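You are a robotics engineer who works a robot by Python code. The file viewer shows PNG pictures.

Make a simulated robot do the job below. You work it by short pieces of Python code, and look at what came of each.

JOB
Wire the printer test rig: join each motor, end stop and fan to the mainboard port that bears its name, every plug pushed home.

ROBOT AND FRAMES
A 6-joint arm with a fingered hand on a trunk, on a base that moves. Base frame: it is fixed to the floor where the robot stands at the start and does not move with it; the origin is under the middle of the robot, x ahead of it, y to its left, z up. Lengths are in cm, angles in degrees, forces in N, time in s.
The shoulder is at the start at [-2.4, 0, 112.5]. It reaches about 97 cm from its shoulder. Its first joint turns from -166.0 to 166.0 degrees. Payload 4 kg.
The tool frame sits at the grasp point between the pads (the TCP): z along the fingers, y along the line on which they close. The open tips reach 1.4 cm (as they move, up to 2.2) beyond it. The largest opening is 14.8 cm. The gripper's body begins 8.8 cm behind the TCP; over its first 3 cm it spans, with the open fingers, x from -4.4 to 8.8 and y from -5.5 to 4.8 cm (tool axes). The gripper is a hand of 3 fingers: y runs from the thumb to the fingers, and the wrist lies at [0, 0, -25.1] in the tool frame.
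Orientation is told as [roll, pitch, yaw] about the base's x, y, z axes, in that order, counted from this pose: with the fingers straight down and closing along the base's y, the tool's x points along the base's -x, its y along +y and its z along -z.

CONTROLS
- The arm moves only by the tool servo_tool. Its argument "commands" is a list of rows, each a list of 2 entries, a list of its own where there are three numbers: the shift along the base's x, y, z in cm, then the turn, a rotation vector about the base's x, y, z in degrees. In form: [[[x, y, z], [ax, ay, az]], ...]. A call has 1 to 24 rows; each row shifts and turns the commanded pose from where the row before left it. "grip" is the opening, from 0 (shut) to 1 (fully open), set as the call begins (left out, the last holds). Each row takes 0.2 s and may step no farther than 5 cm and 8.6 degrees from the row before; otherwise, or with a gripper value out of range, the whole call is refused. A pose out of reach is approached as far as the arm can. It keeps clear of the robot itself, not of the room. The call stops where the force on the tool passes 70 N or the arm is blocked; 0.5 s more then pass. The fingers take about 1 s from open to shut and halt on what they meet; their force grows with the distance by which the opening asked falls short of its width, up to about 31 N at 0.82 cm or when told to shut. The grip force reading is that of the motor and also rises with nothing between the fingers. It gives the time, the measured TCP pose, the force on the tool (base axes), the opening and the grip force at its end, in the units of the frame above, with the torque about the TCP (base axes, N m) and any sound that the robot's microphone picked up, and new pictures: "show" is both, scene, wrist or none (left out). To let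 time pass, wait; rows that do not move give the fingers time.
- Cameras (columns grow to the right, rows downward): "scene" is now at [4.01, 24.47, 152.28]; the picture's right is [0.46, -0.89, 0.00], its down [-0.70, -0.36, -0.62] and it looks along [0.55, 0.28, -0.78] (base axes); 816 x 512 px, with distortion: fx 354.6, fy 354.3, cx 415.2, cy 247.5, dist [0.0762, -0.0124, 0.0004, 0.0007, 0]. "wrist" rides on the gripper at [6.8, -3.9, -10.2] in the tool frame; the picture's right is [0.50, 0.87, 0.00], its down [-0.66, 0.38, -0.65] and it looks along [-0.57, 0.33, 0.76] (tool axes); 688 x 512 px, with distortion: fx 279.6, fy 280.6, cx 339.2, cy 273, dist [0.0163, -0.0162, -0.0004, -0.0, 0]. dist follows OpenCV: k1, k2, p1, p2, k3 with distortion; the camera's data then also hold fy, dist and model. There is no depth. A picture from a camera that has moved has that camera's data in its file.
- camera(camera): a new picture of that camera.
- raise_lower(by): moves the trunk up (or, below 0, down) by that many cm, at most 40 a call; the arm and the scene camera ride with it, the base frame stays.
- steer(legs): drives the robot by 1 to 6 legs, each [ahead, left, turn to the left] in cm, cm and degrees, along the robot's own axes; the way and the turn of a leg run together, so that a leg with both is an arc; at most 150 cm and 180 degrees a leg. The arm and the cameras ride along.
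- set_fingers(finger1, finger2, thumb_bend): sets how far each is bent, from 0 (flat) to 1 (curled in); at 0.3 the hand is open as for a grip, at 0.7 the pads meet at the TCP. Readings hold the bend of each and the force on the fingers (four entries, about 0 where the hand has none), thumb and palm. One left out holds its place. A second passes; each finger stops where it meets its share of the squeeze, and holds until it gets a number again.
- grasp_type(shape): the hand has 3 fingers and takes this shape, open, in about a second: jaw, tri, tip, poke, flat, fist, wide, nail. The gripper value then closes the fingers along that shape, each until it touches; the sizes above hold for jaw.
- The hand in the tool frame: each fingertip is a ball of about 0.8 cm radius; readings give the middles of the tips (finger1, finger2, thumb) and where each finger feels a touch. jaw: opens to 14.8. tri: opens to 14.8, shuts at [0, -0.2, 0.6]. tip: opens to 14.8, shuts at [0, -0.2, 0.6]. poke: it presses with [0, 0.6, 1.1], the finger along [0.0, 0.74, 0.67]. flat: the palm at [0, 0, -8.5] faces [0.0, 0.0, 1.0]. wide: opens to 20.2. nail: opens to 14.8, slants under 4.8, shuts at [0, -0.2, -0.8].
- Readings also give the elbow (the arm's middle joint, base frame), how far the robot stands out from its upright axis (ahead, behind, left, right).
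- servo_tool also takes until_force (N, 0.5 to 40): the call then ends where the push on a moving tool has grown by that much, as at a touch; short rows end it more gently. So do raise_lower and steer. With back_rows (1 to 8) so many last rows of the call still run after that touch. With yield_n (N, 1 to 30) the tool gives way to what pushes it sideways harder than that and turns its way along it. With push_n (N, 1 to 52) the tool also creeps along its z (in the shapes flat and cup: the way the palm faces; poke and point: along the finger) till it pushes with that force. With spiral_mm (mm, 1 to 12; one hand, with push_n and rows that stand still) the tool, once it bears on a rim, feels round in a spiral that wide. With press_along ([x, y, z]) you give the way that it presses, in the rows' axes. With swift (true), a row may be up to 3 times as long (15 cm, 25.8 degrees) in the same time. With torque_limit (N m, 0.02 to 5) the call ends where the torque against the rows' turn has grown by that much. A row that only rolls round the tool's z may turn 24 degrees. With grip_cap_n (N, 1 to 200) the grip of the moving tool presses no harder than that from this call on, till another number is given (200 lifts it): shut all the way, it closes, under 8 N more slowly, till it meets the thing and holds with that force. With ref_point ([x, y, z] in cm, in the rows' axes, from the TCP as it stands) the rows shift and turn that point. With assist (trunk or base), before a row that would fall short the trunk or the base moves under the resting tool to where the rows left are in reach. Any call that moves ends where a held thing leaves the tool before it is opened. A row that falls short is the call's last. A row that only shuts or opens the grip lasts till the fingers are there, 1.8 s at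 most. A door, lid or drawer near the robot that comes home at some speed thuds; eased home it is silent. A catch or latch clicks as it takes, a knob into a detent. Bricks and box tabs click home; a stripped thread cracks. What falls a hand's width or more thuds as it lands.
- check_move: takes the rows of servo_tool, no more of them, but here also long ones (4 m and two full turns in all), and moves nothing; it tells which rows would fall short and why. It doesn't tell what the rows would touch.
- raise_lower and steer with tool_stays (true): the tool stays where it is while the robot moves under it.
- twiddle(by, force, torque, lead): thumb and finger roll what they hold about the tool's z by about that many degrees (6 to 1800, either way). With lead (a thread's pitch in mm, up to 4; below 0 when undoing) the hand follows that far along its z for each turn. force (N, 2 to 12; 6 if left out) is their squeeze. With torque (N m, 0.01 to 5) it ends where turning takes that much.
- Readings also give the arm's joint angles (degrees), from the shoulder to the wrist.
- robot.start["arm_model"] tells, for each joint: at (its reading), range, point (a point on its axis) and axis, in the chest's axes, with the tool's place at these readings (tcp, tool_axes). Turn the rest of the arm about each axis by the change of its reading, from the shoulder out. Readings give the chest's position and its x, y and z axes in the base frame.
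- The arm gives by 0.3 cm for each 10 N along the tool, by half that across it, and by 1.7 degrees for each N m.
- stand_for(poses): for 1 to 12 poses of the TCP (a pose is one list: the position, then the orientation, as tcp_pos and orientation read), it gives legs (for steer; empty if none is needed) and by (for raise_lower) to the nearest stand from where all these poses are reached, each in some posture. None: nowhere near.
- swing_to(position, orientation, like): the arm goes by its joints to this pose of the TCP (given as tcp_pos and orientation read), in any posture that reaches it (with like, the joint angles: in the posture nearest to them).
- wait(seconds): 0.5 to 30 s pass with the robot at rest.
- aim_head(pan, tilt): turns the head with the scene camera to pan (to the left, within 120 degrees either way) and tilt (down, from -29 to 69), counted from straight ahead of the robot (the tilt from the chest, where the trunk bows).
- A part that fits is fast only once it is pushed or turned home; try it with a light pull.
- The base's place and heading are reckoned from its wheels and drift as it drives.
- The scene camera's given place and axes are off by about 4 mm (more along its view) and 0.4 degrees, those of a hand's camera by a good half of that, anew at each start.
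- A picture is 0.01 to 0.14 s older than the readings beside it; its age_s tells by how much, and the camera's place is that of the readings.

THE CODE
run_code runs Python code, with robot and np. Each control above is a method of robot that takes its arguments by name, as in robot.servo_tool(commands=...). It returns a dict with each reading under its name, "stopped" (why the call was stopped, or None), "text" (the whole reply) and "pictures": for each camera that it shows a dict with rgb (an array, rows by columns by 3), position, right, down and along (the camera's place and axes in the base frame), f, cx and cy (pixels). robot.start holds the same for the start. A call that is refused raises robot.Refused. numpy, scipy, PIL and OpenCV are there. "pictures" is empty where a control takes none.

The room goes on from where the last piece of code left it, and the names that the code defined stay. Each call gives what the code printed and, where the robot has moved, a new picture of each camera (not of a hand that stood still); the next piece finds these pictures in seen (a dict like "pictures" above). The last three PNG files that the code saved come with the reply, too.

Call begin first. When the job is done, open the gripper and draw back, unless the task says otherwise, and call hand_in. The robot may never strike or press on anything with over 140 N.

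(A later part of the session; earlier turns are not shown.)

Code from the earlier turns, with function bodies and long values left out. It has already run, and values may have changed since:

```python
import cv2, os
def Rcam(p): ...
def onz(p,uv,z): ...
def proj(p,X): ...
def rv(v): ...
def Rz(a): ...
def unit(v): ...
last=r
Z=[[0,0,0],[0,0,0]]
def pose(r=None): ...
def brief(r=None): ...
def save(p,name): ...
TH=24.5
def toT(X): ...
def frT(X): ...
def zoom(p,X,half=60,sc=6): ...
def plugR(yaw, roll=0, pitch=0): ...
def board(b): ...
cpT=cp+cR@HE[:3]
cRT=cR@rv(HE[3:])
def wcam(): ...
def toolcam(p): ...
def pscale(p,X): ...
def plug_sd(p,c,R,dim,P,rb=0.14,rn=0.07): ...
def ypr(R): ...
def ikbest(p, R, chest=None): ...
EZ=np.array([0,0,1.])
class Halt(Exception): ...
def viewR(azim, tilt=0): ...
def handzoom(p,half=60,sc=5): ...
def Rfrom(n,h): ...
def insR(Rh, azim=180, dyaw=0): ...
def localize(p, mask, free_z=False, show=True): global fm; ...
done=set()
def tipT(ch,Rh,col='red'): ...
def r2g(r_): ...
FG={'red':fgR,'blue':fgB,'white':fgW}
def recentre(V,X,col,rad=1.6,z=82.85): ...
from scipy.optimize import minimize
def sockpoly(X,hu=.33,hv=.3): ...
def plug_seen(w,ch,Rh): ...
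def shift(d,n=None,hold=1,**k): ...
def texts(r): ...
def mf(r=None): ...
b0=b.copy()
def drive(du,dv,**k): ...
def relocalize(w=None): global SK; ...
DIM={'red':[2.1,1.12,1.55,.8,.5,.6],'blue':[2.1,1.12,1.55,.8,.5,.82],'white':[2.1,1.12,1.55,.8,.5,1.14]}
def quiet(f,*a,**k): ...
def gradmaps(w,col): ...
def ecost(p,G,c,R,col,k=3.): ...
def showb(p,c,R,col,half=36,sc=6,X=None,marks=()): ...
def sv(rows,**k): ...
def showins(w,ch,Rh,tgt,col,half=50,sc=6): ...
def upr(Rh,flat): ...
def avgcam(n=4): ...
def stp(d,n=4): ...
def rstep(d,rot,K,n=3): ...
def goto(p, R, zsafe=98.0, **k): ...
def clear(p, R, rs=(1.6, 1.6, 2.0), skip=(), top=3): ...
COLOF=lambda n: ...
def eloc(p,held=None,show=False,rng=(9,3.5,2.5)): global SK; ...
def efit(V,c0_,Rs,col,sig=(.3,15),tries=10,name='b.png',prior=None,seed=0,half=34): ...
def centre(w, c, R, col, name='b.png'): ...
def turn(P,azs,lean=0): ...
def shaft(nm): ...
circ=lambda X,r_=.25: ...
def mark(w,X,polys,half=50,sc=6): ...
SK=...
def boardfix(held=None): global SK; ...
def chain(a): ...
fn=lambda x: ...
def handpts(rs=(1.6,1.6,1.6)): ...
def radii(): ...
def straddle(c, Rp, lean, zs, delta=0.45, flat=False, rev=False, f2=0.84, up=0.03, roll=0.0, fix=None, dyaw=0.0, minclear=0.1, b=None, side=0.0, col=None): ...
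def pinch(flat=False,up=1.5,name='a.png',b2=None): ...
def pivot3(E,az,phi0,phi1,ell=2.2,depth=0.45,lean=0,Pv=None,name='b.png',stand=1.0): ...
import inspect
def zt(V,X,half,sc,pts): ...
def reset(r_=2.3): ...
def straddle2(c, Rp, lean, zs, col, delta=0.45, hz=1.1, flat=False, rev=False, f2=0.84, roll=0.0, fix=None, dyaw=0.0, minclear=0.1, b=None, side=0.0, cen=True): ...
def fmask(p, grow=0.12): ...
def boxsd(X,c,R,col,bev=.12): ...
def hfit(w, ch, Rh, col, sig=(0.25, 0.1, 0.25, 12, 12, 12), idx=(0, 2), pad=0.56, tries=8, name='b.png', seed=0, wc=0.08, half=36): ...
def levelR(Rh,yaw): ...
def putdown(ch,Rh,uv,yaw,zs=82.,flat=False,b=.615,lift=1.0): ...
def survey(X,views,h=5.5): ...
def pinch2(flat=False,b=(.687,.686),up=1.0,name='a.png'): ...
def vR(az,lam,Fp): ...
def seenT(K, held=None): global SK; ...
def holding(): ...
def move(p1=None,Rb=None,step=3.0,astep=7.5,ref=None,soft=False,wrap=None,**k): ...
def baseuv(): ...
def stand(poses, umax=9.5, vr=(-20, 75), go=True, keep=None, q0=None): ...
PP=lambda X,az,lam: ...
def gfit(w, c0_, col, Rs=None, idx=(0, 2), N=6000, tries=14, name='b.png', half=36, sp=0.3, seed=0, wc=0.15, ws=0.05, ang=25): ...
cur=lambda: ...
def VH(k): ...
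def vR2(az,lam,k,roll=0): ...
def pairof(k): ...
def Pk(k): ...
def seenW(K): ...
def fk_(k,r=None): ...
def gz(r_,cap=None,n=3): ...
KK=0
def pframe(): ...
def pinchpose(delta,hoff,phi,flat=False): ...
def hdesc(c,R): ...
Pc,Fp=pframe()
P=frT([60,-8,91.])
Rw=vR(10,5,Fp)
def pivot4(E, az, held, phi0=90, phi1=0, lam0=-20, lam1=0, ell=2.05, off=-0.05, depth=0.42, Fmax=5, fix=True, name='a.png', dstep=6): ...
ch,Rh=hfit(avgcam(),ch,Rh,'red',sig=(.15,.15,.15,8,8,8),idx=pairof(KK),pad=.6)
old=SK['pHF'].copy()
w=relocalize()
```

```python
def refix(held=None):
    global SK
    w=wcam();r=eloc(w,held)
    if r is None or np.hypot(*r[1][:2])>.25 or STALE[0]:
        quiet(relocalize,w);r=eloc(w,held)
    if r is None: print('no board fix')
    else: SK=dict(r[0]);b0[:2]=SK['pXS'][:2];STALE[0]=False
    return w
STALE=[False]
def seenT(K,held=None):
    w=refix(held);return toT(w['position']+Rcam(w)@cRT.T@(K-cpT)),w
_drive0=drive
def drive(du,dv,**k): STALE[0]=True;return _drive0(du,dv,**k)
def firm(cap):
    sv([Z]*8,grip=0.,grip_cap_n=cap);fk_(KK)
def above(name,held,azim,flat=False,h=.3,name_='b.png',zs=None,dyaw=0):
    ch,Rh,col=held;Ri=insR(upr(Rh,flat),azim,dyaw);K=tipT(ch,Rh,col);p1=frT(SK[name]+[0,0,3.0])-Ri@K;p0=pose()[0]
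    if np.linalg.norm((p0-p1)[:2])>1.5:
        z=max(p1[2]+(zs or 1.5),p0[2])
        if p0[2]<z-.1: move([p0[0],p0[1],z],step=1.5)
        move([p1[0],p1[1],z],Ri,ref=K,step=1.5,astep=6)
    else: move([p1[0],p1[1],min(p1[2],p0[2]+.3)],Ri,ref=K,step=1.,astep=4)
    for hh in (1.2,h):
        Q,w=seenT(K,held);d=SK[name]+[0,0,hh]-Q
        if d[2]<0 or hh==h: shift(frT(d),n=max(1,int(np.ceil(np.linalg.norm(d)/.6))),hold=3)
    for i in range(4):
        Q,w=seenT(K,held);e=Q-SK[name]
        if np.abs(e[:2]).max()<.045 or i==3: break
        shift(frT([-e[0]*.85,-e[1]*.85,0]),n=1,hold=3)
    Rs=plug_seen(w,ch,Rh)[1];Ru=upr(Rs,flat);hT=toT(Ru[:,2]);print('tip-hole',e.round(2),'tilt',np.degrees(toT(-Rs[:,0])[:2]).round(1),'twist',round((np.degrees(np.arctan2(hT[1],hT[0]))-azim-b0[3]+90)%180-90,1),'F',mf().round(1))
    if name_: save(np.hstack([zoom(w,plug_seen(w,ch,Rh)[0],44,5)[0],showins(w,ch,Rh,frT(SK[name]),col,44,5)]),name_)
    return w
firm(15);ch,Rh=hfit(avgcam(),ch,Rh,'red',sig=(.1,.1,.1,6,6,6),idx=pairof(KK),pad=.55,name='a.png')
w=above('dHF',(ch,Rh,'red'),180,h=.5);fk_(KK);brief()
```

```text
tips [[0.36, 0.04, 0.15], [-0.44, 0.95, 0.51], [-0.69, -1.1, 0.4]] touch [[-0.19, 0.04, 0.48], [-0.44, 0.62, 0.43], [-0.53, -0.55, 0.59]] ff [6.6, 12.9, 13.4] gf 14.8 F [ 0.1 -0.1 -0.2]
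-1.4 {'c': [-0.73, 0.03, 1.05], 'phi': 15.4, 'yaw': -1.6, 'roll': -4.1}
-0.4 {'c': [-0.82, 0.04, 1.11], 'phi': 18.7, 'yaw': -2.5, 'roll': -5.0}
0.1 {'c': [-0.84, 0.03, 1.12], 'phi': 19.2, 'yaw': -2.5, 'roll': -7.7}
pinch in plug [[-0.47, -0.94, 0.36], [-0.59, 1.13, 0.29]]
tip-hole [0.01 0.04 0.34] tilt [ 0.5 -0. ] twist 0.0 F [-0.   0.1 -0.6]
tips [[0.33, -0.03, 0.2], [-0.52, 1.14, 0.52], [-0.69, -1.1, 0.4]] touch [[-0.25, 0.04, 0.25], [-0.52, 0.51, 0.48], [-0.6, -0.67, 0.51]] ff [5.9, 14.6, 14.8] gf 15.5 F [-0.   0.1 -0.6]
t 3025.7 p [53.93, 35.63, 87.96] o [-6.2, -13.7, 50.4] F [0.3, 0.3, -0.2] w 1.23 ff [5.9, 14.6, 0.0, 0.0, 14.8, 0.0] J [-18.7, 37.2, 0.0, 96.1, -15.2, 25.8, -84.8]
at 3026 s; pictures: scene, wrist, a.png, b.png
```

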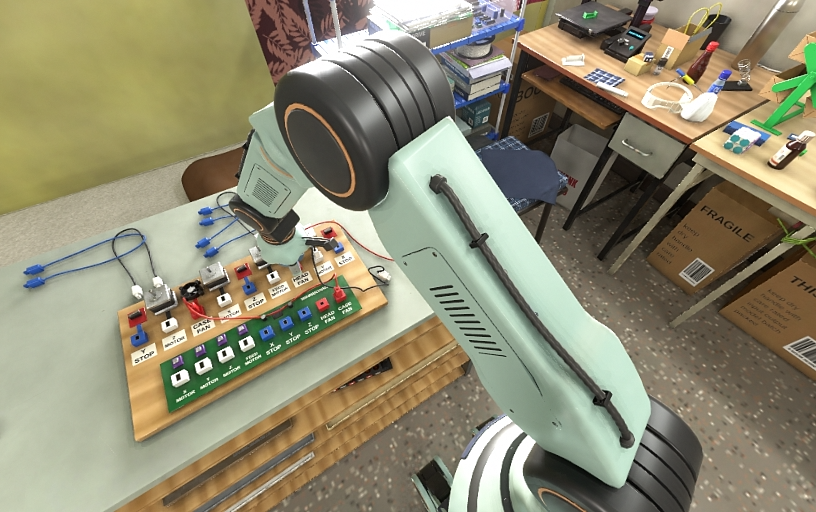

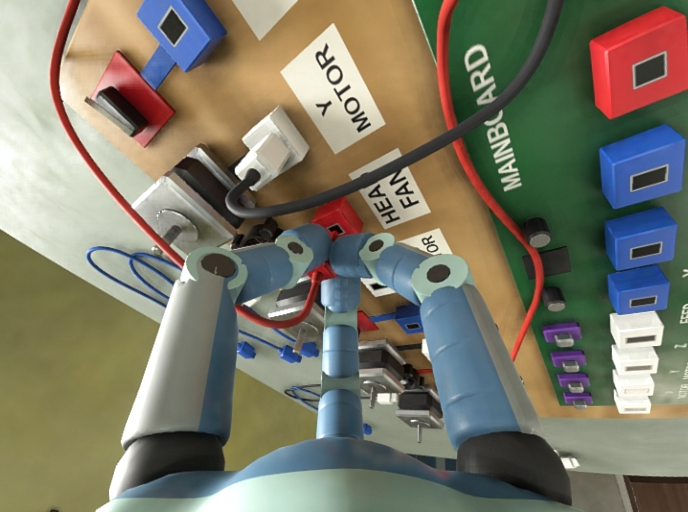

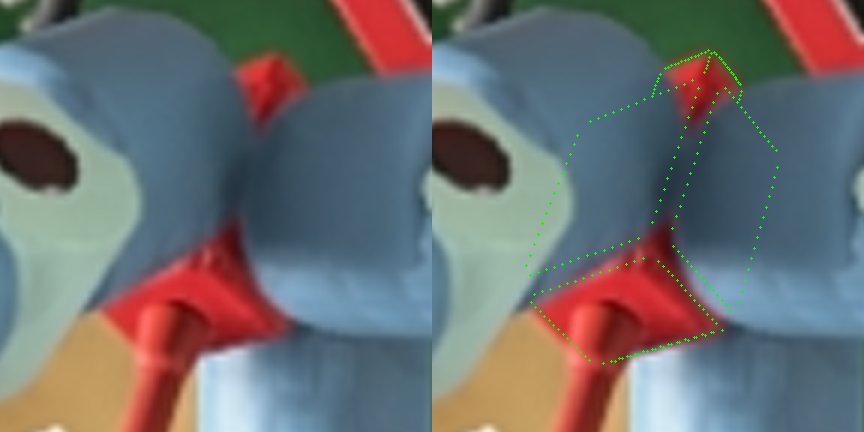

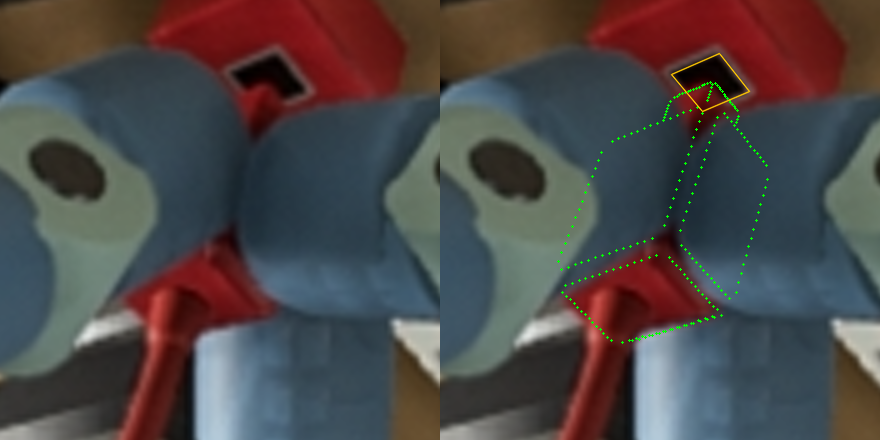

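```python
def feel(name,held,push=9,sp=3,maxd=1.0):
    ch,Rh,col=held;K=tipT(ch,Rh,col)
    for i in range(int(maxd/.08)):
        F=stp([0,0,-.08],3)
        if F[2]>1.5: break
    Q,w=seenT(K,held);print('touch',(Q-SK[name]).round(2),F.round(1));g=[w]
    r=sv([Z]*4,push_n=push,spiral_mm=sp,press_along=[0,0,-1.]);print(texts(r),r['stopped'])
    sv([Z]*3);Q,w=seenT(K,held);print('after',(Q-SK[name]).round(2),mf().round(1));fk_(KK);g.append(w)
    save(np.hstack([handzoom(q,44,5) for q in g]),'a.png');return Q-SK[name]
e=feel('dHF',(ch,Rh,'red'))
```

```text
touch [-0.04  0.03 -0.1 ] [-0.1 -0.3  2.1]
['heard: snap', 'stopped in row 4: it sank and bears again, or is held from two sides; the commanded pose is now the measured one'] stopped in row 4: it sank and bears again, or is held from two sides; the commanded pose is now the measured one
after [-0.09 -0.07 -0.77] [0.3 1.6 1.4]
tips [[0.33, -0.03, 0.2], [-0.52, 1.14, 0.52], [-0.66, -1.16, 0.41]] touch [[-0.24, -0.02, 0.33], [-0.6, 0.54, 0.53], [-0.58, -0.63, 0.41]] ff [3.2, 16.6, 15.0] gf 14.9 F [0.3 1.6 1.4]
at 3051 s; pictures: scene, wrist, a.png
```

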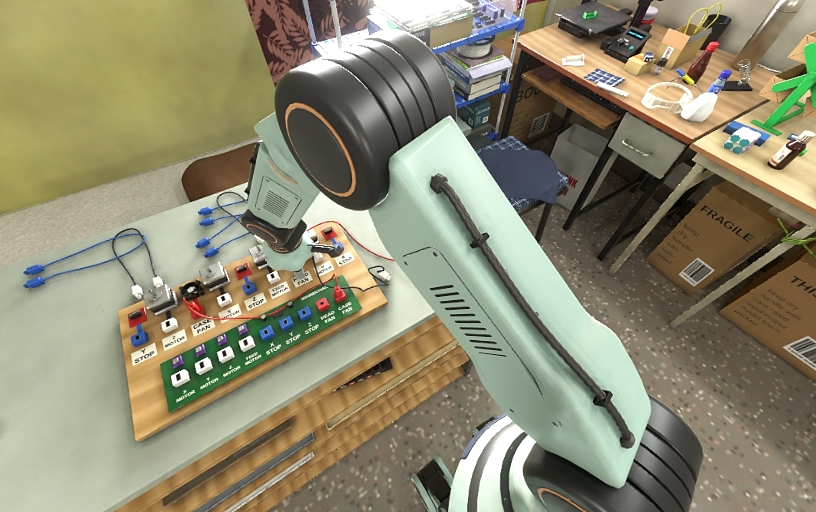

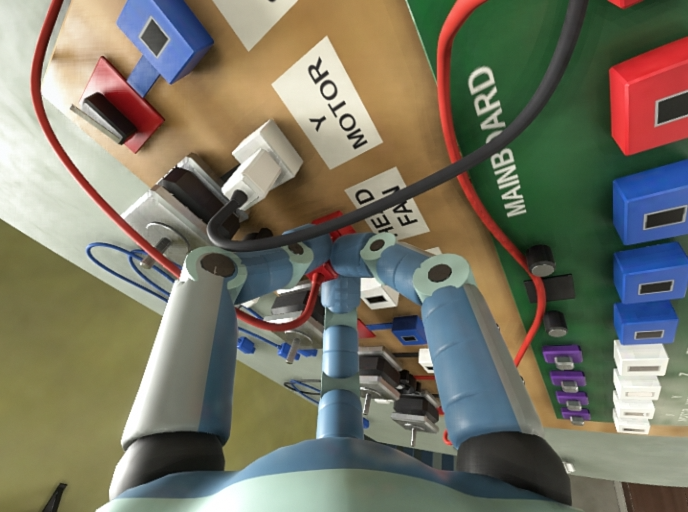

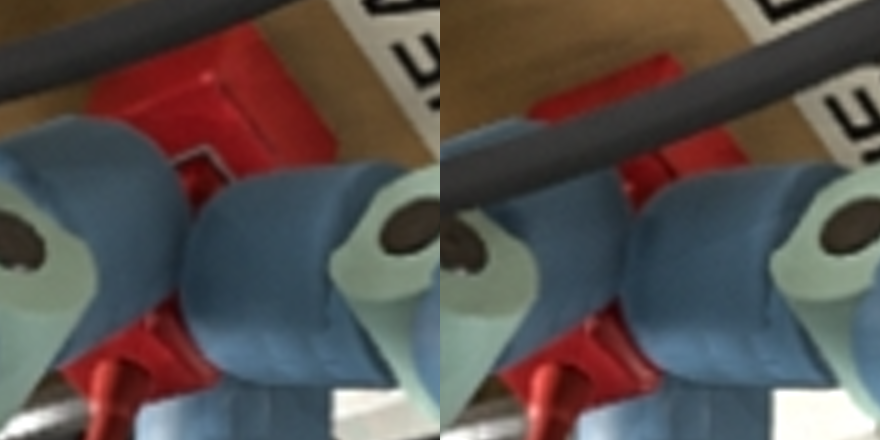

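```python
def letgo(name,test=True,up=4.5,ro=1.85):
    ok=None
    if test:
        for i in range(5):
            F=stp([0,0,-.06],2)
            if F[2]>5: break
        print('push',F.round(1),texts(last));shift([0,0,max(0,F[2]-1)/22],hold=2)
        for i in range(8):
            F=stp([0,0,.06],3)
            if F[2]<-1.5: break
        ok=F[2]<-1.5;print('pull',F.round(1),texts(last));shift([0,0,-.08],hold=1)
    sv([Z]*4,grip=r2g(ro),grip_cap_n=200);fk_(KK)
    n=int(np.ceil(up/.75));r=sv([[[0,0,up/n],[0,0,0]]]*n+[Z],until_force=2.5);print('up',r['stopped'],r['finger forces'])
    if ok: done.add(name)
    return ok
print(letgo('dHF'),done)
shift([0,0,3]);reset()
V=survey(frT([56,-11,82.8]),((200,0),(110,5),(20,0)),h=7)
save(np.hstack([cv2.resize(q['rgb'][:330,60:630],None,fx=.8,fy=.8,interpolation=cv2.INTER_AREA) for q in V]),'a.png')
```

```text
push [-0.9  2.3  5. ] []
pull [ 0.1  0.8 -1.9] []
tips [[0.83, -0.02, 0.13], [-0.76, 1.46, 0.41], [-0.71, -1.32, 0.5]] touch [] ff [0.0, 0.1, 0.2] gf 0.1 F [-0.3  0.1 -0.1]
up None [0.0, 0.1, 0.0, 0.0, 0.1, 0.1]
True {'dCF', 'dHF', 'dYM', 'pCF'}
at 3076 s; pictures: scene, wrist, a.png
```

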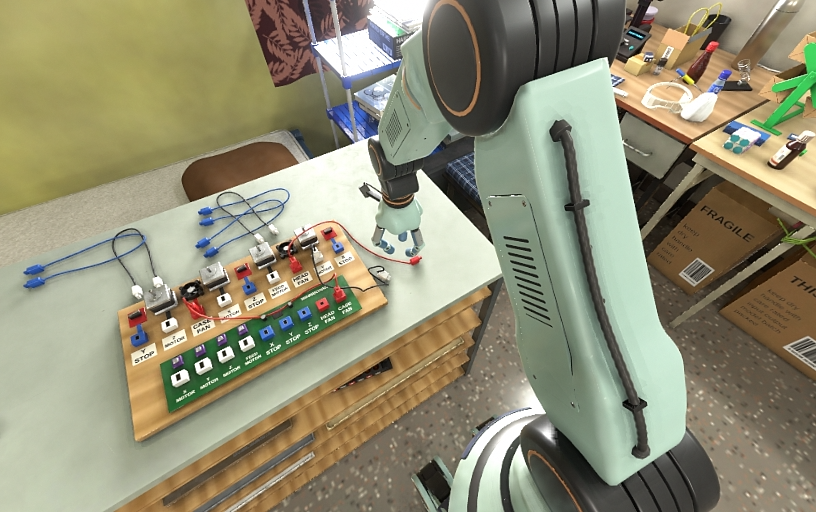

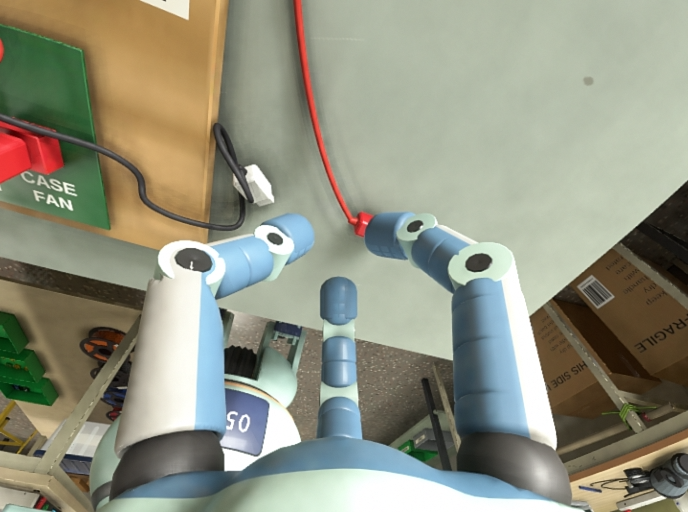

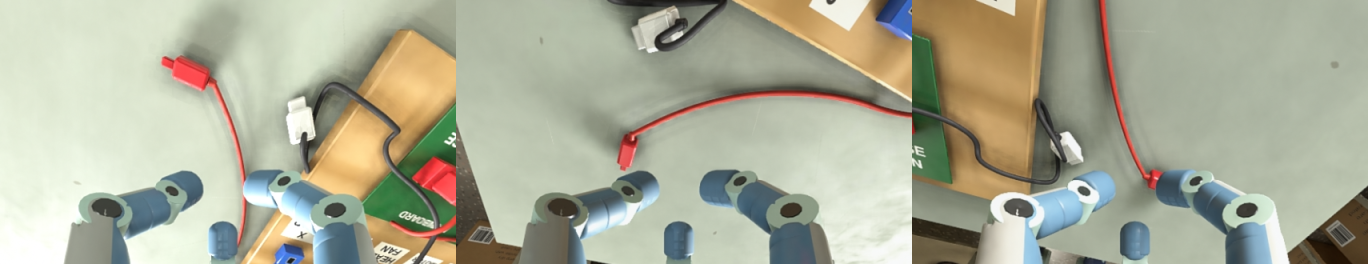

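```python
def findp(V,X,col,yaws,rolls=(0,90),pitches=(0,),sig=(.15,10),name='b.png',tries=7,z=82.8):
    X=recentre(V,recentre(V,np.array(X,float),col,rad=2.2,z=z),col,z=z)
    return efit(V,X,[plugR(TH+y,r_,p_) for y in yaws for r_ in rolls for p_ in pitches],col,sig=sig,tries=tries,name=name,half=28)
c,R=findp(V,onz(V[0],[297,88],82.8),'red',(-95,))
def pickplan(c,R,lam,k,delta=.45,roll=0,zs=82.):
    yw=ypr(R)[0];n=plugR(TH+yw)[:,0];Rg=vR2(yw+180,lam,k,roll);e=Rg@VH(k)[:,0]
    P=c-n*delta;P[2]=zs+1.15;K=-VH(k)[:,0]*.66+EZ*.55
    return P-Rg@K,Rg
for k in (0,1,2):
    p_,Rg=pickplan(c,R,45,k);print(k,clear(p_+[0,0,.1],Rg,(1.7,)*3))
    try: stand([(p_+[0,0,4],Rg),(p_,Rg)],vr=(-34,60),go=False);print(ikbest(p_,Rg))
    except Halt as h: print(h)
```

```text
efit [(-120, [52.84, -14.52, 82.77], [-93.0, 0.0, -2.0]), (-118, [52.83, -14.52, 82.78], [-93.0, 1.0, -1.0]), (-117, [52.83, -14.49, 82.81], [-93.0, 3.0, -1.0])]
0 [(0.13, 'table', 'f20'), (4.23, 'board', 'body'), (5.6, 'pcb', 'body')]
stand 21 9.5 -20.0 from 8.6 -6.8
(array([ -13.,   45.,    0.,  105.,  -59.,   55., -146.]), True)
1 [(0.13, 'table', 'f10'), (0.72, 'pcb', 'cam'), (0.94, 'board', 'cam')]
stand 31 9.5 -6.0 from 8.6 -6.8
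(array([-13.,  45.,   0., 105., -59.,  55.,  94.]), True)
2 [(0.13, 'table', 'f10'), (4.23, 'board', 'body'), (5.6, 'pcb', 'body')]
stand 31 9.5 -6.0 from 8.6 -6.8
(array([-13.,  45.,   0., 105., -59.,  55., -26.]), True)
at 3076 s; pictures: b.png
```

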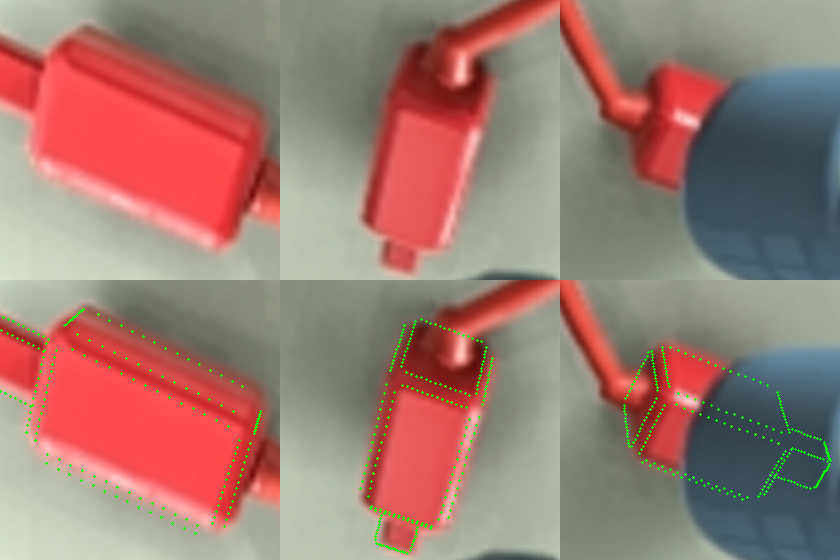

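```python
def recen(c,R,col,lock=True):
    # shift of the plug as this picture shows it (in the table plane)
    w=avgcam(2);G=gradmaps(w,col);m=fmask(w,.05)
    for k in G: G[k][...,3]*=(m==0)
    f=lambda x,s_:ecost(w,G[s_],c+[x[0],x[1],0],Rz(x[2]*30)@R,col)+.5*((x[0]/.25)**2+(x[1]/.25)**2+(x[2]/.15)**2)
    x=min(([a,b,0] for a in np.arange(-.6,.61,.08) for b in np.arange(-.6,.61,.08)),key=lambda x:f(x,1.3));x=np.array(x,float)
    x=minimize(f,x,args=(.6,),method='Nelder-Mead',options=dict(initial_simplex=np.vstack([x,x+np.eye(3)*.05]),maxfev=120)).x
    c1,R1=c+[x[0],x[1],0],Rz(x[2]*30)@R;print('recen',toT([x[0],x[1],0])[:2].round(2),round(x[2]*30,1),round(f(x,.6),1));return c1,R1,showb(w,c1,R1,col,44,4)
def gpick(c,R,col,k=0,lam=45,delta=.42,zs=82.,roll=0,cap=7,hz=1.03,r0=2.15,r1=1.7,rc=1.32,lift=1.6,name='a.png'):
    global KK
    KK=k;yw=ypr(R)[0];n=plugR(TH+yw)[:,0];Rg=vR2(yw+180,lam,k,roll);gz(r0+.6,200);gz(r0);K=Pk(k);sl,cl=np.sin(np.radians(lam)),np.cos(np.radians(lam))
    def tgt(c): P=c-n*(delta+(r0-rc)/2*cl);P[2]=zs+hz+(r0-r1)/2*sl*0+.22;return P
    P=tgt(c);print('clear',clear(P-Rg@K,Rg,(r0,)*3))
    goto(P+[0,0,4]-Rg@K,Rg);move(P+[0,0,1.5]-Rg@K,Rg,step=.8);shift(P+[0,0,.6]-seenW(K),hold=2)
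    c,R,im=recen(c,R,col);P=tgt(c);d=P-seenW(K);shift([d[0],d[1],0],n=1,hold=1);shift(P-seenW(K),hold=3)
    e=P-seenW(K)
    if np.hypot(*e[:2])>.1: shift([e[0],e[1],0],n=1,hold=2)
    g=[im];gz(r1,6,4)
    for i in range(6):
        h=seenW(Pk(k))[2]-zs
        if h<hz+.04 or mf()[2]>1.2: break
        shift([0,0,-min(.15,h-hz)],n=1,hold=3)
    print('height',round(h,2),end=' ');fk_(k);g.append(handzoom(wcam(),44,4))
    sv([Z]*9,grip=0.,grip_cap_n=cap);fk_(k);g.append(handzoom(wcam(),44,4))
    r=sv([[[0,0,.1],[0,0,0]]]*6+[[[0,0,(lift-.6)/4],[0,0,0]]]*4+[Z]*3);fk_(k);g.append(handzoom(wcam(),44,4))
    if name: save(np.hstack(g),name)
    if r['stopped'] or min(r['finger forces'][(0,1,4)[i]] for i in pairof(k))<2: raise Halt('not held %s'%r['stopped'])
goto(c+[0,0,8],viewR(250,0))
gpick(c,R,'red',0)
ch,Rh=pinchpose(.45,.3,40);ch,Rh=hfit(avgcam(),ch,Rh,'red',sig=(.15,.15,.15,8,8,8),idx=pairof(KK),pad=.6)
```

```text
clear [(0.27, 'table', 'f20'), (4.43, 'board', 'f29'), (5.82, 'pcb', 'body')]
recen [-0.06 -0.18] 0.4 -52.1
height 1.05 tips [[1.52, 0.05, 0.59], [-0.74, 1.32, 0.55], [-0.9, -1.38, 0.61]] touch [] ff [0.0, 0.1, 0.2] gf 0.4 F [-0.2 -0.1  0.1]
tips [[0.69, 0.02, 0.51], [-0.57, 1.18, 0.51], [-0.73, -1.23, 0.47]] touch [[0.4, 0.11, 1.15], [-0.57, 0.54, 0.45], [-0.74, -0.68, 0.52]] ff [3.7, 4.1, 4.4] gf 7.4 F [ 0.1 -0.   0.3]
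tips [[0.69, 0.02, 0.51], [-0.57, 1.18, 0.51], [-0.69, -1.18, 0.5]] touch [[0.44, 0.14, 1.21], [-0.56, 0.58, 0.51], [-0.65, -0.56, 0.51]] ff [4.8, 5.6, 5.4] gf 6.9 F [ 0.1 -0.4  0.3]
-8.1 {'c': [-0.68, -0.02, 0.98], 'phi': 40.8, 'yaw': -3.4, 'roll': -1.7}
-7.4 {'c': [-0.62, 0.06, 1.07], 'phi': 34.2, 'yaw': -1.9, 'roll': -7.2}
-7.1 {'c': [-0.64, 0.05, 1.05], 'phi': 32.5, 'yaw': -0.6, 'roll': -7.0}
pinch in plug [[-0.35, -1.19, 0.36], [-0.3, 1.18, 0.34]]
at 3100 s; pictures: scene, wrist, a.png, b.png
```

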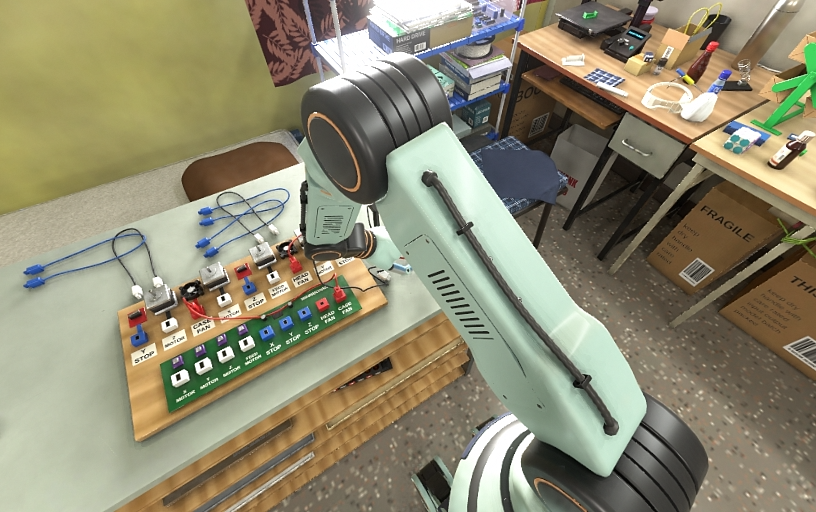

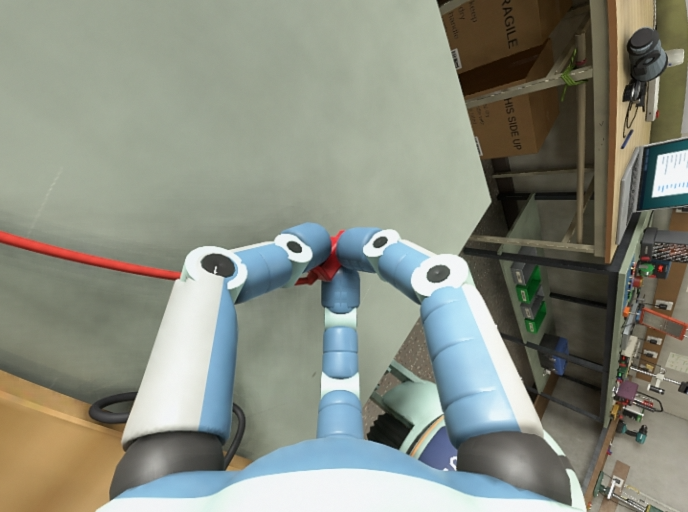

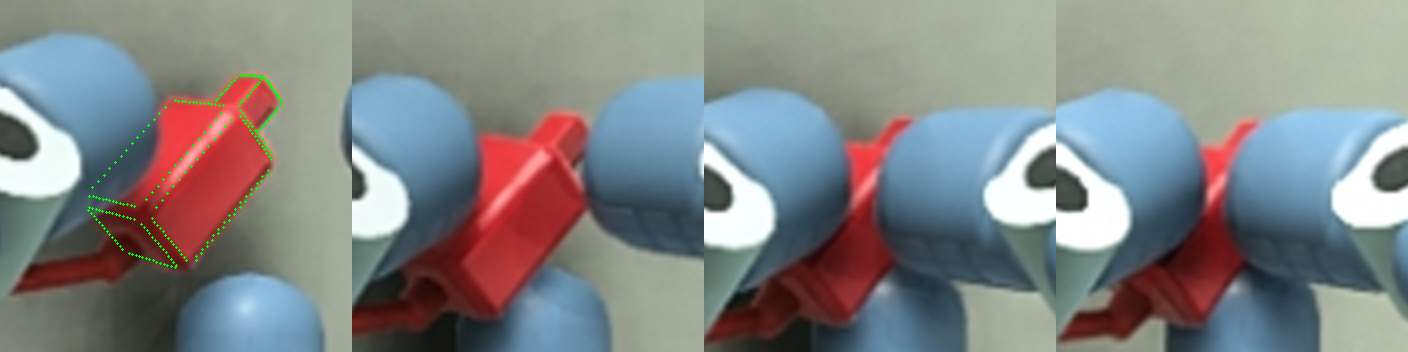

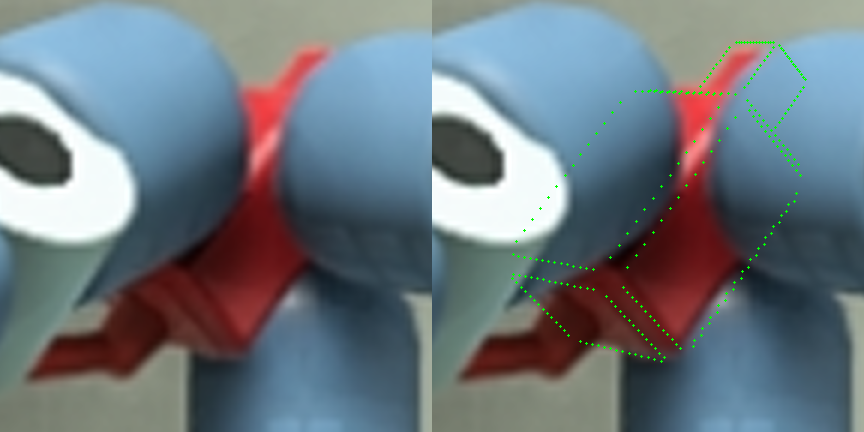

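```python
def pinfo(ch,Rh,flat=False):
    Pc,Fp=pframe();Ru=upr(Rh,flat);q=(Pc-ch)@Ru;n=Fp.T@Ru[:,0];return -q[0],q[2],np.degrees(np.arctan2(n[0],n[2]))
def dopivot(E,az,col,flat=False,phi1=4,cap=15,name='a.png'):
    global ch,Rh
    de,ho,ph=pinfo(ch,Rh,flat);print('delta,hoff,phi',round(de,2),round(ho,2),round(ph))
    pivot4(E,az,(ch,Rh,col),phi0=ph,phi1=phi1,lam0=0,lam1=0,ell=1.85+de,off=(.25 if flat else DIM[col][5]/2)-ho,depth=.45,name=name)
    ch,Rh=pinchpose(de,ho+.03,phi1+7,flat);ch,Rh=hfit(avgcam(),ch,Rh,col,sig=(.15,.12,.15,7,8,6),idx=pairof(KK),pad=.6)
move(pose()[0]+[0,0,3.5],step=1.)
Pc,Fp=pframe();P=frT([57,-6,92.]);Rw=vR(10,5,Fp);move(P-Rw@Pc,Rw,ref=Pc,step=1.2,astep=6);fk_(KK)
ch,Rh=hfit(avgcam(),ch,Rh,'red',sig=(.12,.12,.12,6,6,6),idx=pairof(KK),pad=.6,name=None)
dopivot(lambda:SK['pHF']+[.965,0,0],0,'red')
```

```text
tips [[0.76, -0.02, 0.53], [-0.57, 1.18, 0.51], [-0.69, -1.18, 0.5]] touch [[0.4, 0.05, 1.23], [-0.51, 0.5, 0.48], [-0.69, -0.59, 0.52]] ff [4.6, 6.3, 6.2] gf 6.5 F [0.7 0.4 0. ]
-15.7 {'c': [-0.67, 0.02, 0.95], 'phi': 38.3, 'yaw': -1.6, 'roll': -2.6}
-14.5 {'c': [-0.66, 0.06, 0.98], 'phi': 37.8, 'yaw': -3.1, 'roll': -6.7}
-13.9 {'c': [-0.59, -0.02, 0.85], 'phi': 37.8, 'yaw': -2.3, 'roll': -5.7}
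pinch in plug [[-0.31, -1.17, 0.31], [-0.33, 1.2, 0.32]]
delta,hoff,phi 0.32 0.31 38
wall at 0.86 nominal 1.34 height 1.12 1.26
[(1.9, 0.8, 5.9, 1.2), (1.6, 1.1, 4.5, 1.0), (1.5, 1.2, 4.9, 0.5), (1.1, 0.1, 4.8, 0.6)]
tips [[0.29, -0.0, 0.41], [-0.71, 1.25, 0.43], [-0.54, -1.14, 0.5]] touch [[-0.45, 0.13, 0.59], [-0.65, 0.62, 0.54], [-0.65, -0.55, 0.43]] ff [0.5, 4.8, 4.6] gf 5.4 F [-1.   0.  -0.2]
-11.5 {'c': [-0.9, 0.04, 0.97], 'phi': 13.3, 'yaw': -4.3, 'roll': -2.2}
-10.3 {'c': [-0.93, 0.11, 0.92], 'phi': 2.0, 'yaw': 11.7, 'roll': -3.7}
-10.1 {'c': [-0.96, 0.17, 0.93], 'phi': 3.9, 'yaw': 6.4, 'roll': -3.4}
pinch in plug [[-0.57, -1.18, 0.27], [-0.29, 1.19, 0.51]]
at 3129 s; pictures: scene, wrist, a.png, b.png
```

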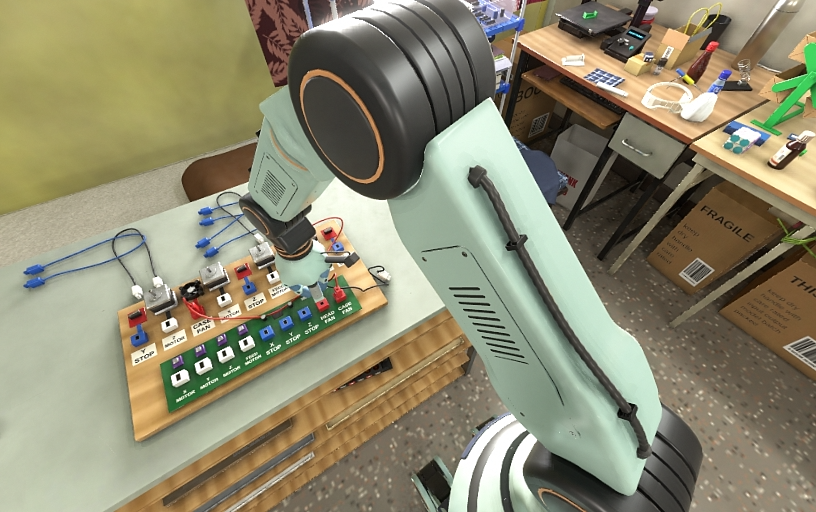

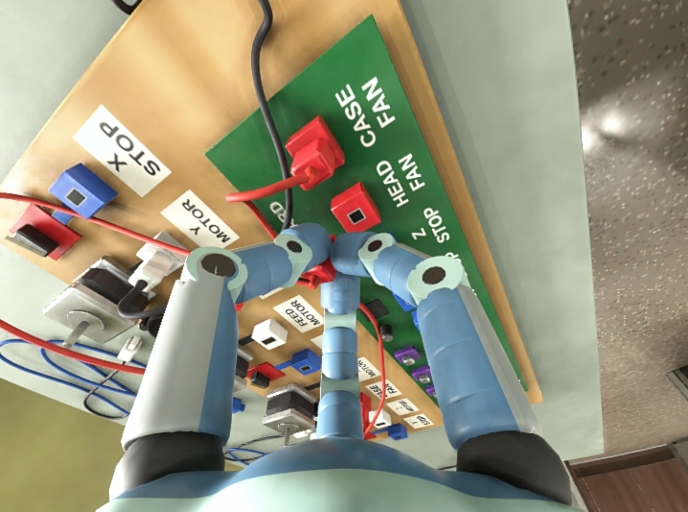

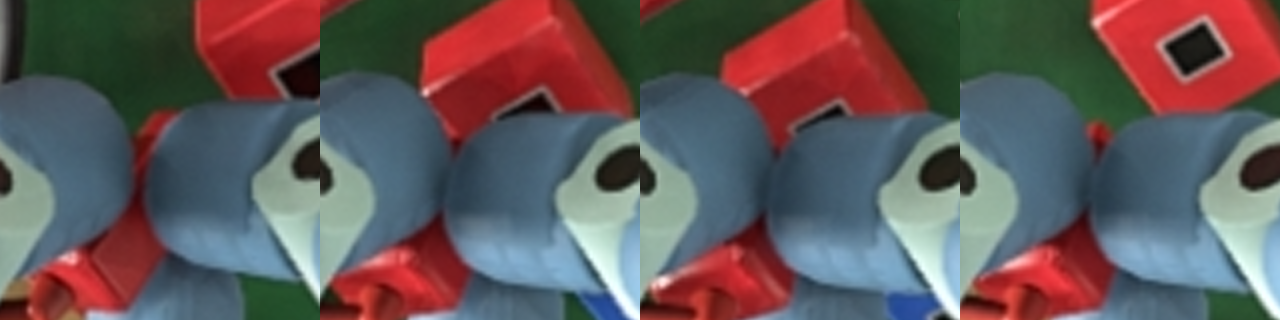

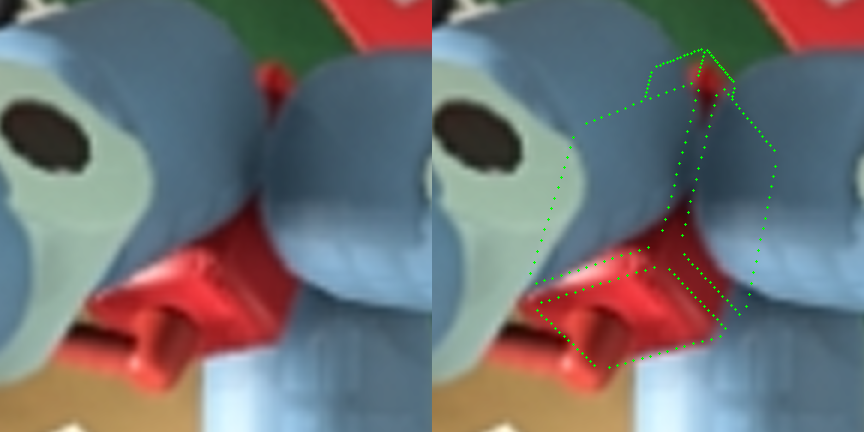

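```python
def hfit2(ch,Rh,col,sig=(.15,.12,.15,7,8,7),tries=8,name='b.png',seed=0,half=36,nt=6,wt=.04,we=1.5,verbose=True):
    # edges in the picture + touch points on the plug's surface; sig along and about the virtual hand's e3,s,z
    TT=[];TP=[];FF=[];ws=[]
    for i in range(nt):
        r=sv([Z]);TT.append([np.full(3,np.nan) if t is None else t for t in r['touch']]);TP.append(r['fingertips']);FF.append([r['finger forces'][j] for j in (0,1,4)])
    import warnings
    with warnings.catch_warnings():
        warnings.simplefilter('ignore');TT=np.nanmean(np.array(TT,float),0)
    TP=np.mean(TP,0);FF=np.mean(FF,0);w=avgcam(4);H=VH(KK);use=[i for i in range(3) if not np.isnan(TT[i,0])]
    wts=np.array([wt*(2.5 if i==KK else 1) for i in use]);Tq=TT[use]
    tc=toolcam(w);G=gradmaps(w,col);m=fmask(w,.0)
    if col!='blue':
        f=w['rgb'].astype(int);m=m&cv2.dilate(((f[...,2]>f[...,0]+12)).astype(np.uint8),np.ones((3,3),np.uint8))|cv2.erode(m,np.ones((7,7),np.uint8))
    for k in G: G[k][...,3]*=(m==0)
    sg=np.array(sig,float);rng=np.random.default_rng(seed);pr=pairof(KK);axis=unit(TT[pr[0]]-TT[pr[1]]+TP[pr[0]]-TP[pr[1]]) if len(use)>=2 and all(i in use for i in pr) else None
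    def un_(x): return ch+H@(x[:3]*sg[:3]),rv(H@(x[3:]*sg[3:]))@Rh
    def cost(x,s_):
        c,R=un_(x);e=we*ecost(tc,G[s_],c,R,col)+.5*x@x+np.sum(np.log1p(.5*((boxsd(Tq,c,R,col)-.03)/wts)**2))*2
        if axis is not None: e+=.5*(np.degrees(np.arccos(min(1,np.abs(axis@R[:,1:]).max())))/7)**2
        return e
    C=sorted([(cost(x,1.3),i,x) for i,x in enumerate(rng.normal(size=(80*tries,6))*.9)]);res=[]
    for _,_,x in C[:tries]:
        for s_,st in ((1.3,.4),(.6,.15)): x=minimize(cost,x,args=(s_,),method='Nelder-Mead',options=dict(initial_simplex=np.vstack([x,x+np.eye(6)*st]),maxfev=320,xatol=.02,fatol=.02)).x
        res.append((cost(x,.6),x))
    res.sort(key=lambda t:t[0])
    for a,x in res[:5:2] if verbose else res[:1]: c,R=un_(x);print(round(float(a),1),hdesc(c,R),'tip',(H.T@tipT(c,R,col)).round(2))
    c,R=un_(res[0][1]);print('touches in plug',((Tq-c)@R).round(2).tolist(),'ff',FF.round(1))
    if name: save(np.hstack([zoom(tc,c,half,6)[0],showb(tc,c,R,col,half,6)]),name)
    return c,R
ch,Rh=pinchpose(.35,.5,5);ch,Rh=hfit2(ch,Rh,'red')
```

```text
-25.0 {'c': [-1.04, 0.04, 1.02], 'phi': -1.8, 'yaw': -1.5, 'roll': 1.6} tip [-1.09 -0.01  2.87]
-24.7 {'c': [-1.04, 0.05, 1.02], 'phi': -1.9, 'yaw': -1.6, 'roll': 1.4} tip [-1.1  -0.    2.87]
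-23.8 {'c': [-1.01, 0.05, 0.98], 'phi': -1.0, 'yaw': 0.1, 'roll': 1.6} tip [-1.04  0.05  2.83]
touches in plug [[-0.44, -0.05, 0.71], [-0.54, -0.58, 0.37], [-0.52, 0.62, 0.35]] ff [0.5 4.8 4.7]
at 3131 s; pictures: scene, wrist, b.png
```

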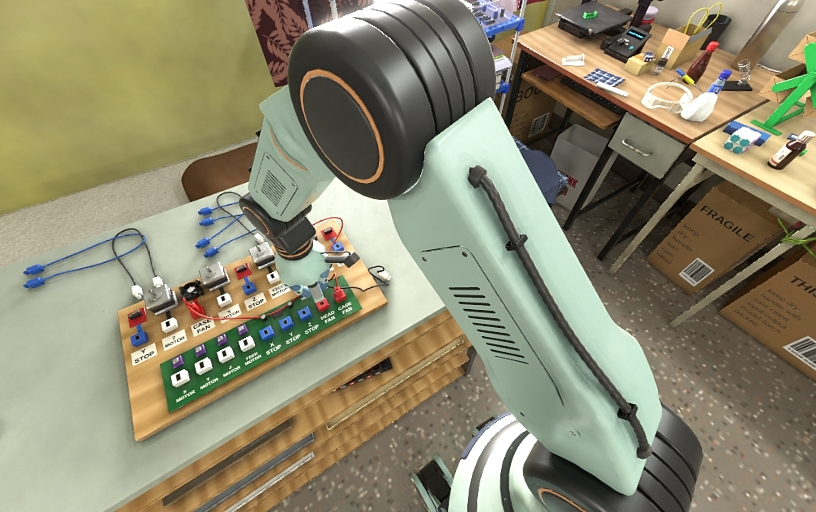

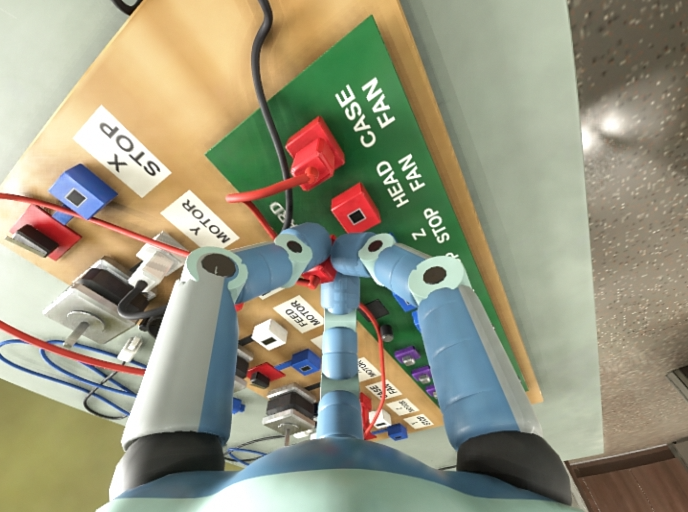

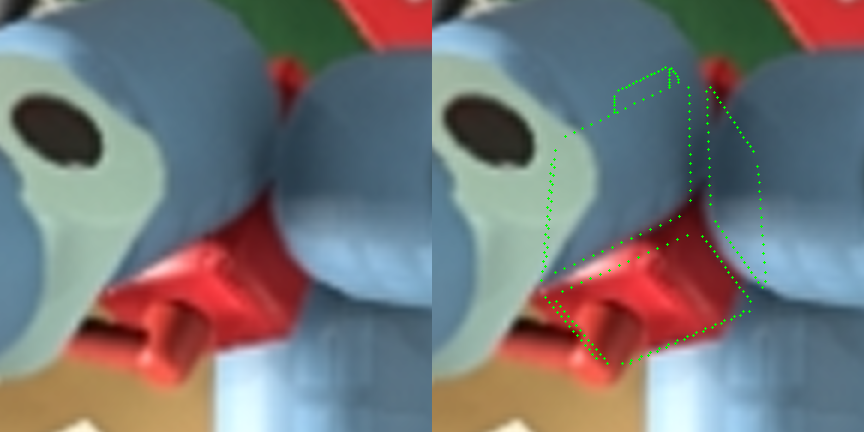

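```python
def hobs(nt=6):
    TT=[];TP=[];FF=[]
    for i in range(nt):
        r=sv([Z]);TT.append([np.full(3,np.nan) if t is None else t for t in r['touch']]);TP.append(r['fingertips']);FF.append([r['finger forces'][j] for j in (0,1,4)])
    import warnings
    with warnings.catch_warnings():
        warnings.simplefilter('ignore');TT=np.nanmean(np.array(TT,float),0)
    return dict(TT=TT,TP=np.mean(TP,0),FF=np.mean(FF,0),w=avgcam(5))
def vismask(w,col):
    # pixels that show a finger (by model and colour)
    m=fmask(w,.15);f=w['rgb'].astype(float)
    if col=='red': return m&(f[...,0]<f[...,1]*1.25+8)
    if col=='white': return (m&(f[...,2]>f[...,0]*1.1+4))|fmask(w,-.2)
    return (m&(f[...,2]<f[...,1]*1.42))|fmask(w,-.25)
def hfit3(ch,Rh,col,O=None,sig=(.15,.1,.15,6,9,6),tries=10,name='b.png',seed=0,half=36,we=1.5,tipx=None,top=False,nshow=2):
    O=O or hobs();TT,TP,FF,w=O['TT'],O['TP'],O['FF'],O['w'];H=VH(KK);pr=pairof(KK);use=[i for i in range(3) if not np.isnan(TT[i,0]) and (i in pr or top)]
    Tq=TT[use];tc=toolcam(w);G=gradmaps(w,col);m=cv2.erode(vismask(w,col).astype(np.uint8),np.ones((3,3),np.uint8))
    # edges of the fingers that stand in front must not count
    fr=np.zeros_like(m)
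    for i in (0,2):
        uv=proj(tc,TP[i])[0];cv2.circle(fr,(int(round(uv[0])),int(round(uv[1]))),int(1.0*pscale(tc,TP[i])),1,-1)
    m=m|(fr&cv2.dilate(vismask(w,col).astype(np.uint8),np.ones((5,5),np.uint8)))
    for k in G: G[k][...,3]*=(m==0)
    fg=FG[col](w)>.5;u0=proj(tc,ch)[0].round().astype(int);ys,xs=np.mgrid[u0[1]-40:u0[1]+41,u0[0]-40:u0[0]+41];k_=(xs+ys)%2==0;ys,xs=ys[k_],xs[k_]
    core=cv2.morphologyEx(fg.astype(np.uint8),cv2.MORPH_OPEN,np.ones((2,2),np.uint8))[ys,xs]>0;Pp=np.stack([xs,ys],1).astype(float)
    infront=np.zeros_like(m)
    wf=dict(w);wf['tips']=w['tips'].copy();wf['tips'][1]=w['tips'][0];bgp=(~fg[ys,xs])&(fmask(w,.12)[ys,xs]==0)
    sg=np.array(sig,float);rng=np.random.default_rng(seed);axis=unit(TT[pr[0]]-TT[pr[1]]+TP[pr[0]]-TP[pr[1]]) if all(i in use for i in pr) else None;Pb=Pp[bgp]
    def un_(x): return ch+H@(x[:3]*sg[:3]),rv(H@(x[3:]*sg[3:]))@Rh
    def cost(x,s_):
        c,R=un_(x);e=we*ecost(tc,G[s_],c,R,col)+.5*x@x+np.sum(np.log1p(.5*((boxsd(Tq,c,R,col)-.03)/.05)**2))*2
        e+=.25*np.sum(np.clip(-plug_sd(tc,c,R,DIM[col],Pb)-.3,0,1))
        if axis is not None: e+=.5*(np.degrees(np.arccos(min(1,np.abs(axis@R[:,1:]).max())))/6)**2
        if tipx is not None: e+=.5*((tipT(c,R,col)@H[:,0]-tipx)/.13)**2
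        return e
    C=sorted([(cost(x,1.3),i,x) for i,x in enumerate(rng.normal(size=(60*tries,6))*.9)]);res=[]
    for _,_,x in C[:tries]:
        for s_,st in ((1.3,.4),(.6,.15)): x=minimize(cost,x,args=(s_,),method='Nelder-Mead',options=dict(initial_simplex=np.vstack([x,x+np.eye(6)*st]),maxfev=260,xatol=.02,fatol=.02)).x
        res.append((cost(x,.6),x))
    res.sort(key=lambda t:t[0]);keep=[]
    for a,x in res:
        if all(np.linalg.norm(x-y)>.9 for _,y in keep): keep.append((a,x))
    for a,x in keep[:3]: c,R=un_(x);print(round(float(a),1),hdesc(c,R),'tip',(H.T@tipT(c,R,col)).round(2))
    c,R=un_(keep[0][1]);print('touches in plug',((Tq-c)@R).round(2).tolist(),'ff',FF.round(1))
    if name: save(np.hstack([zoom(tc,c,half,6)[0]]+[showb(tc,*un_(x),col,half,6,X=c) for _,x in keep[:nshow]]),name)
    return c,R
import time;t0=time.time()
O=hobs();ch,Rh=pinchpose(.35,.4,11);ch,Rh=hfit3(ch,Rh,'red',O,tipx=-.68);print(time.time()-t0)
```

```text
-14.9 {'c': [-0.91, 0.05, 0.89], 'phi': 4.2, 'yaw': -0.4, 'roll': 3.3} tip [-0.77  0.04  2.73]
-9.4 {'c': [-0.87, 0.08, 0.82], 'phi': 4.1, 'yaw': 5.5, 'roll': -2.8} tip [-0.74  0.26  2.66]
-8.3 {'c': [-0.89, 0.09, 0.92], 'phi': 5.2, 'yaw': 8.2, 'roll': 3.8} tip [-0.73  0.36  2.74]
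touches in plug [[-0.37, -0.59, 0.28], [-0.33, 0.6, 0.26]] ff [0.5 4.8 4.7]
16.52693462371826
at 3133 s; pictures: scene, wrist, b.png
```

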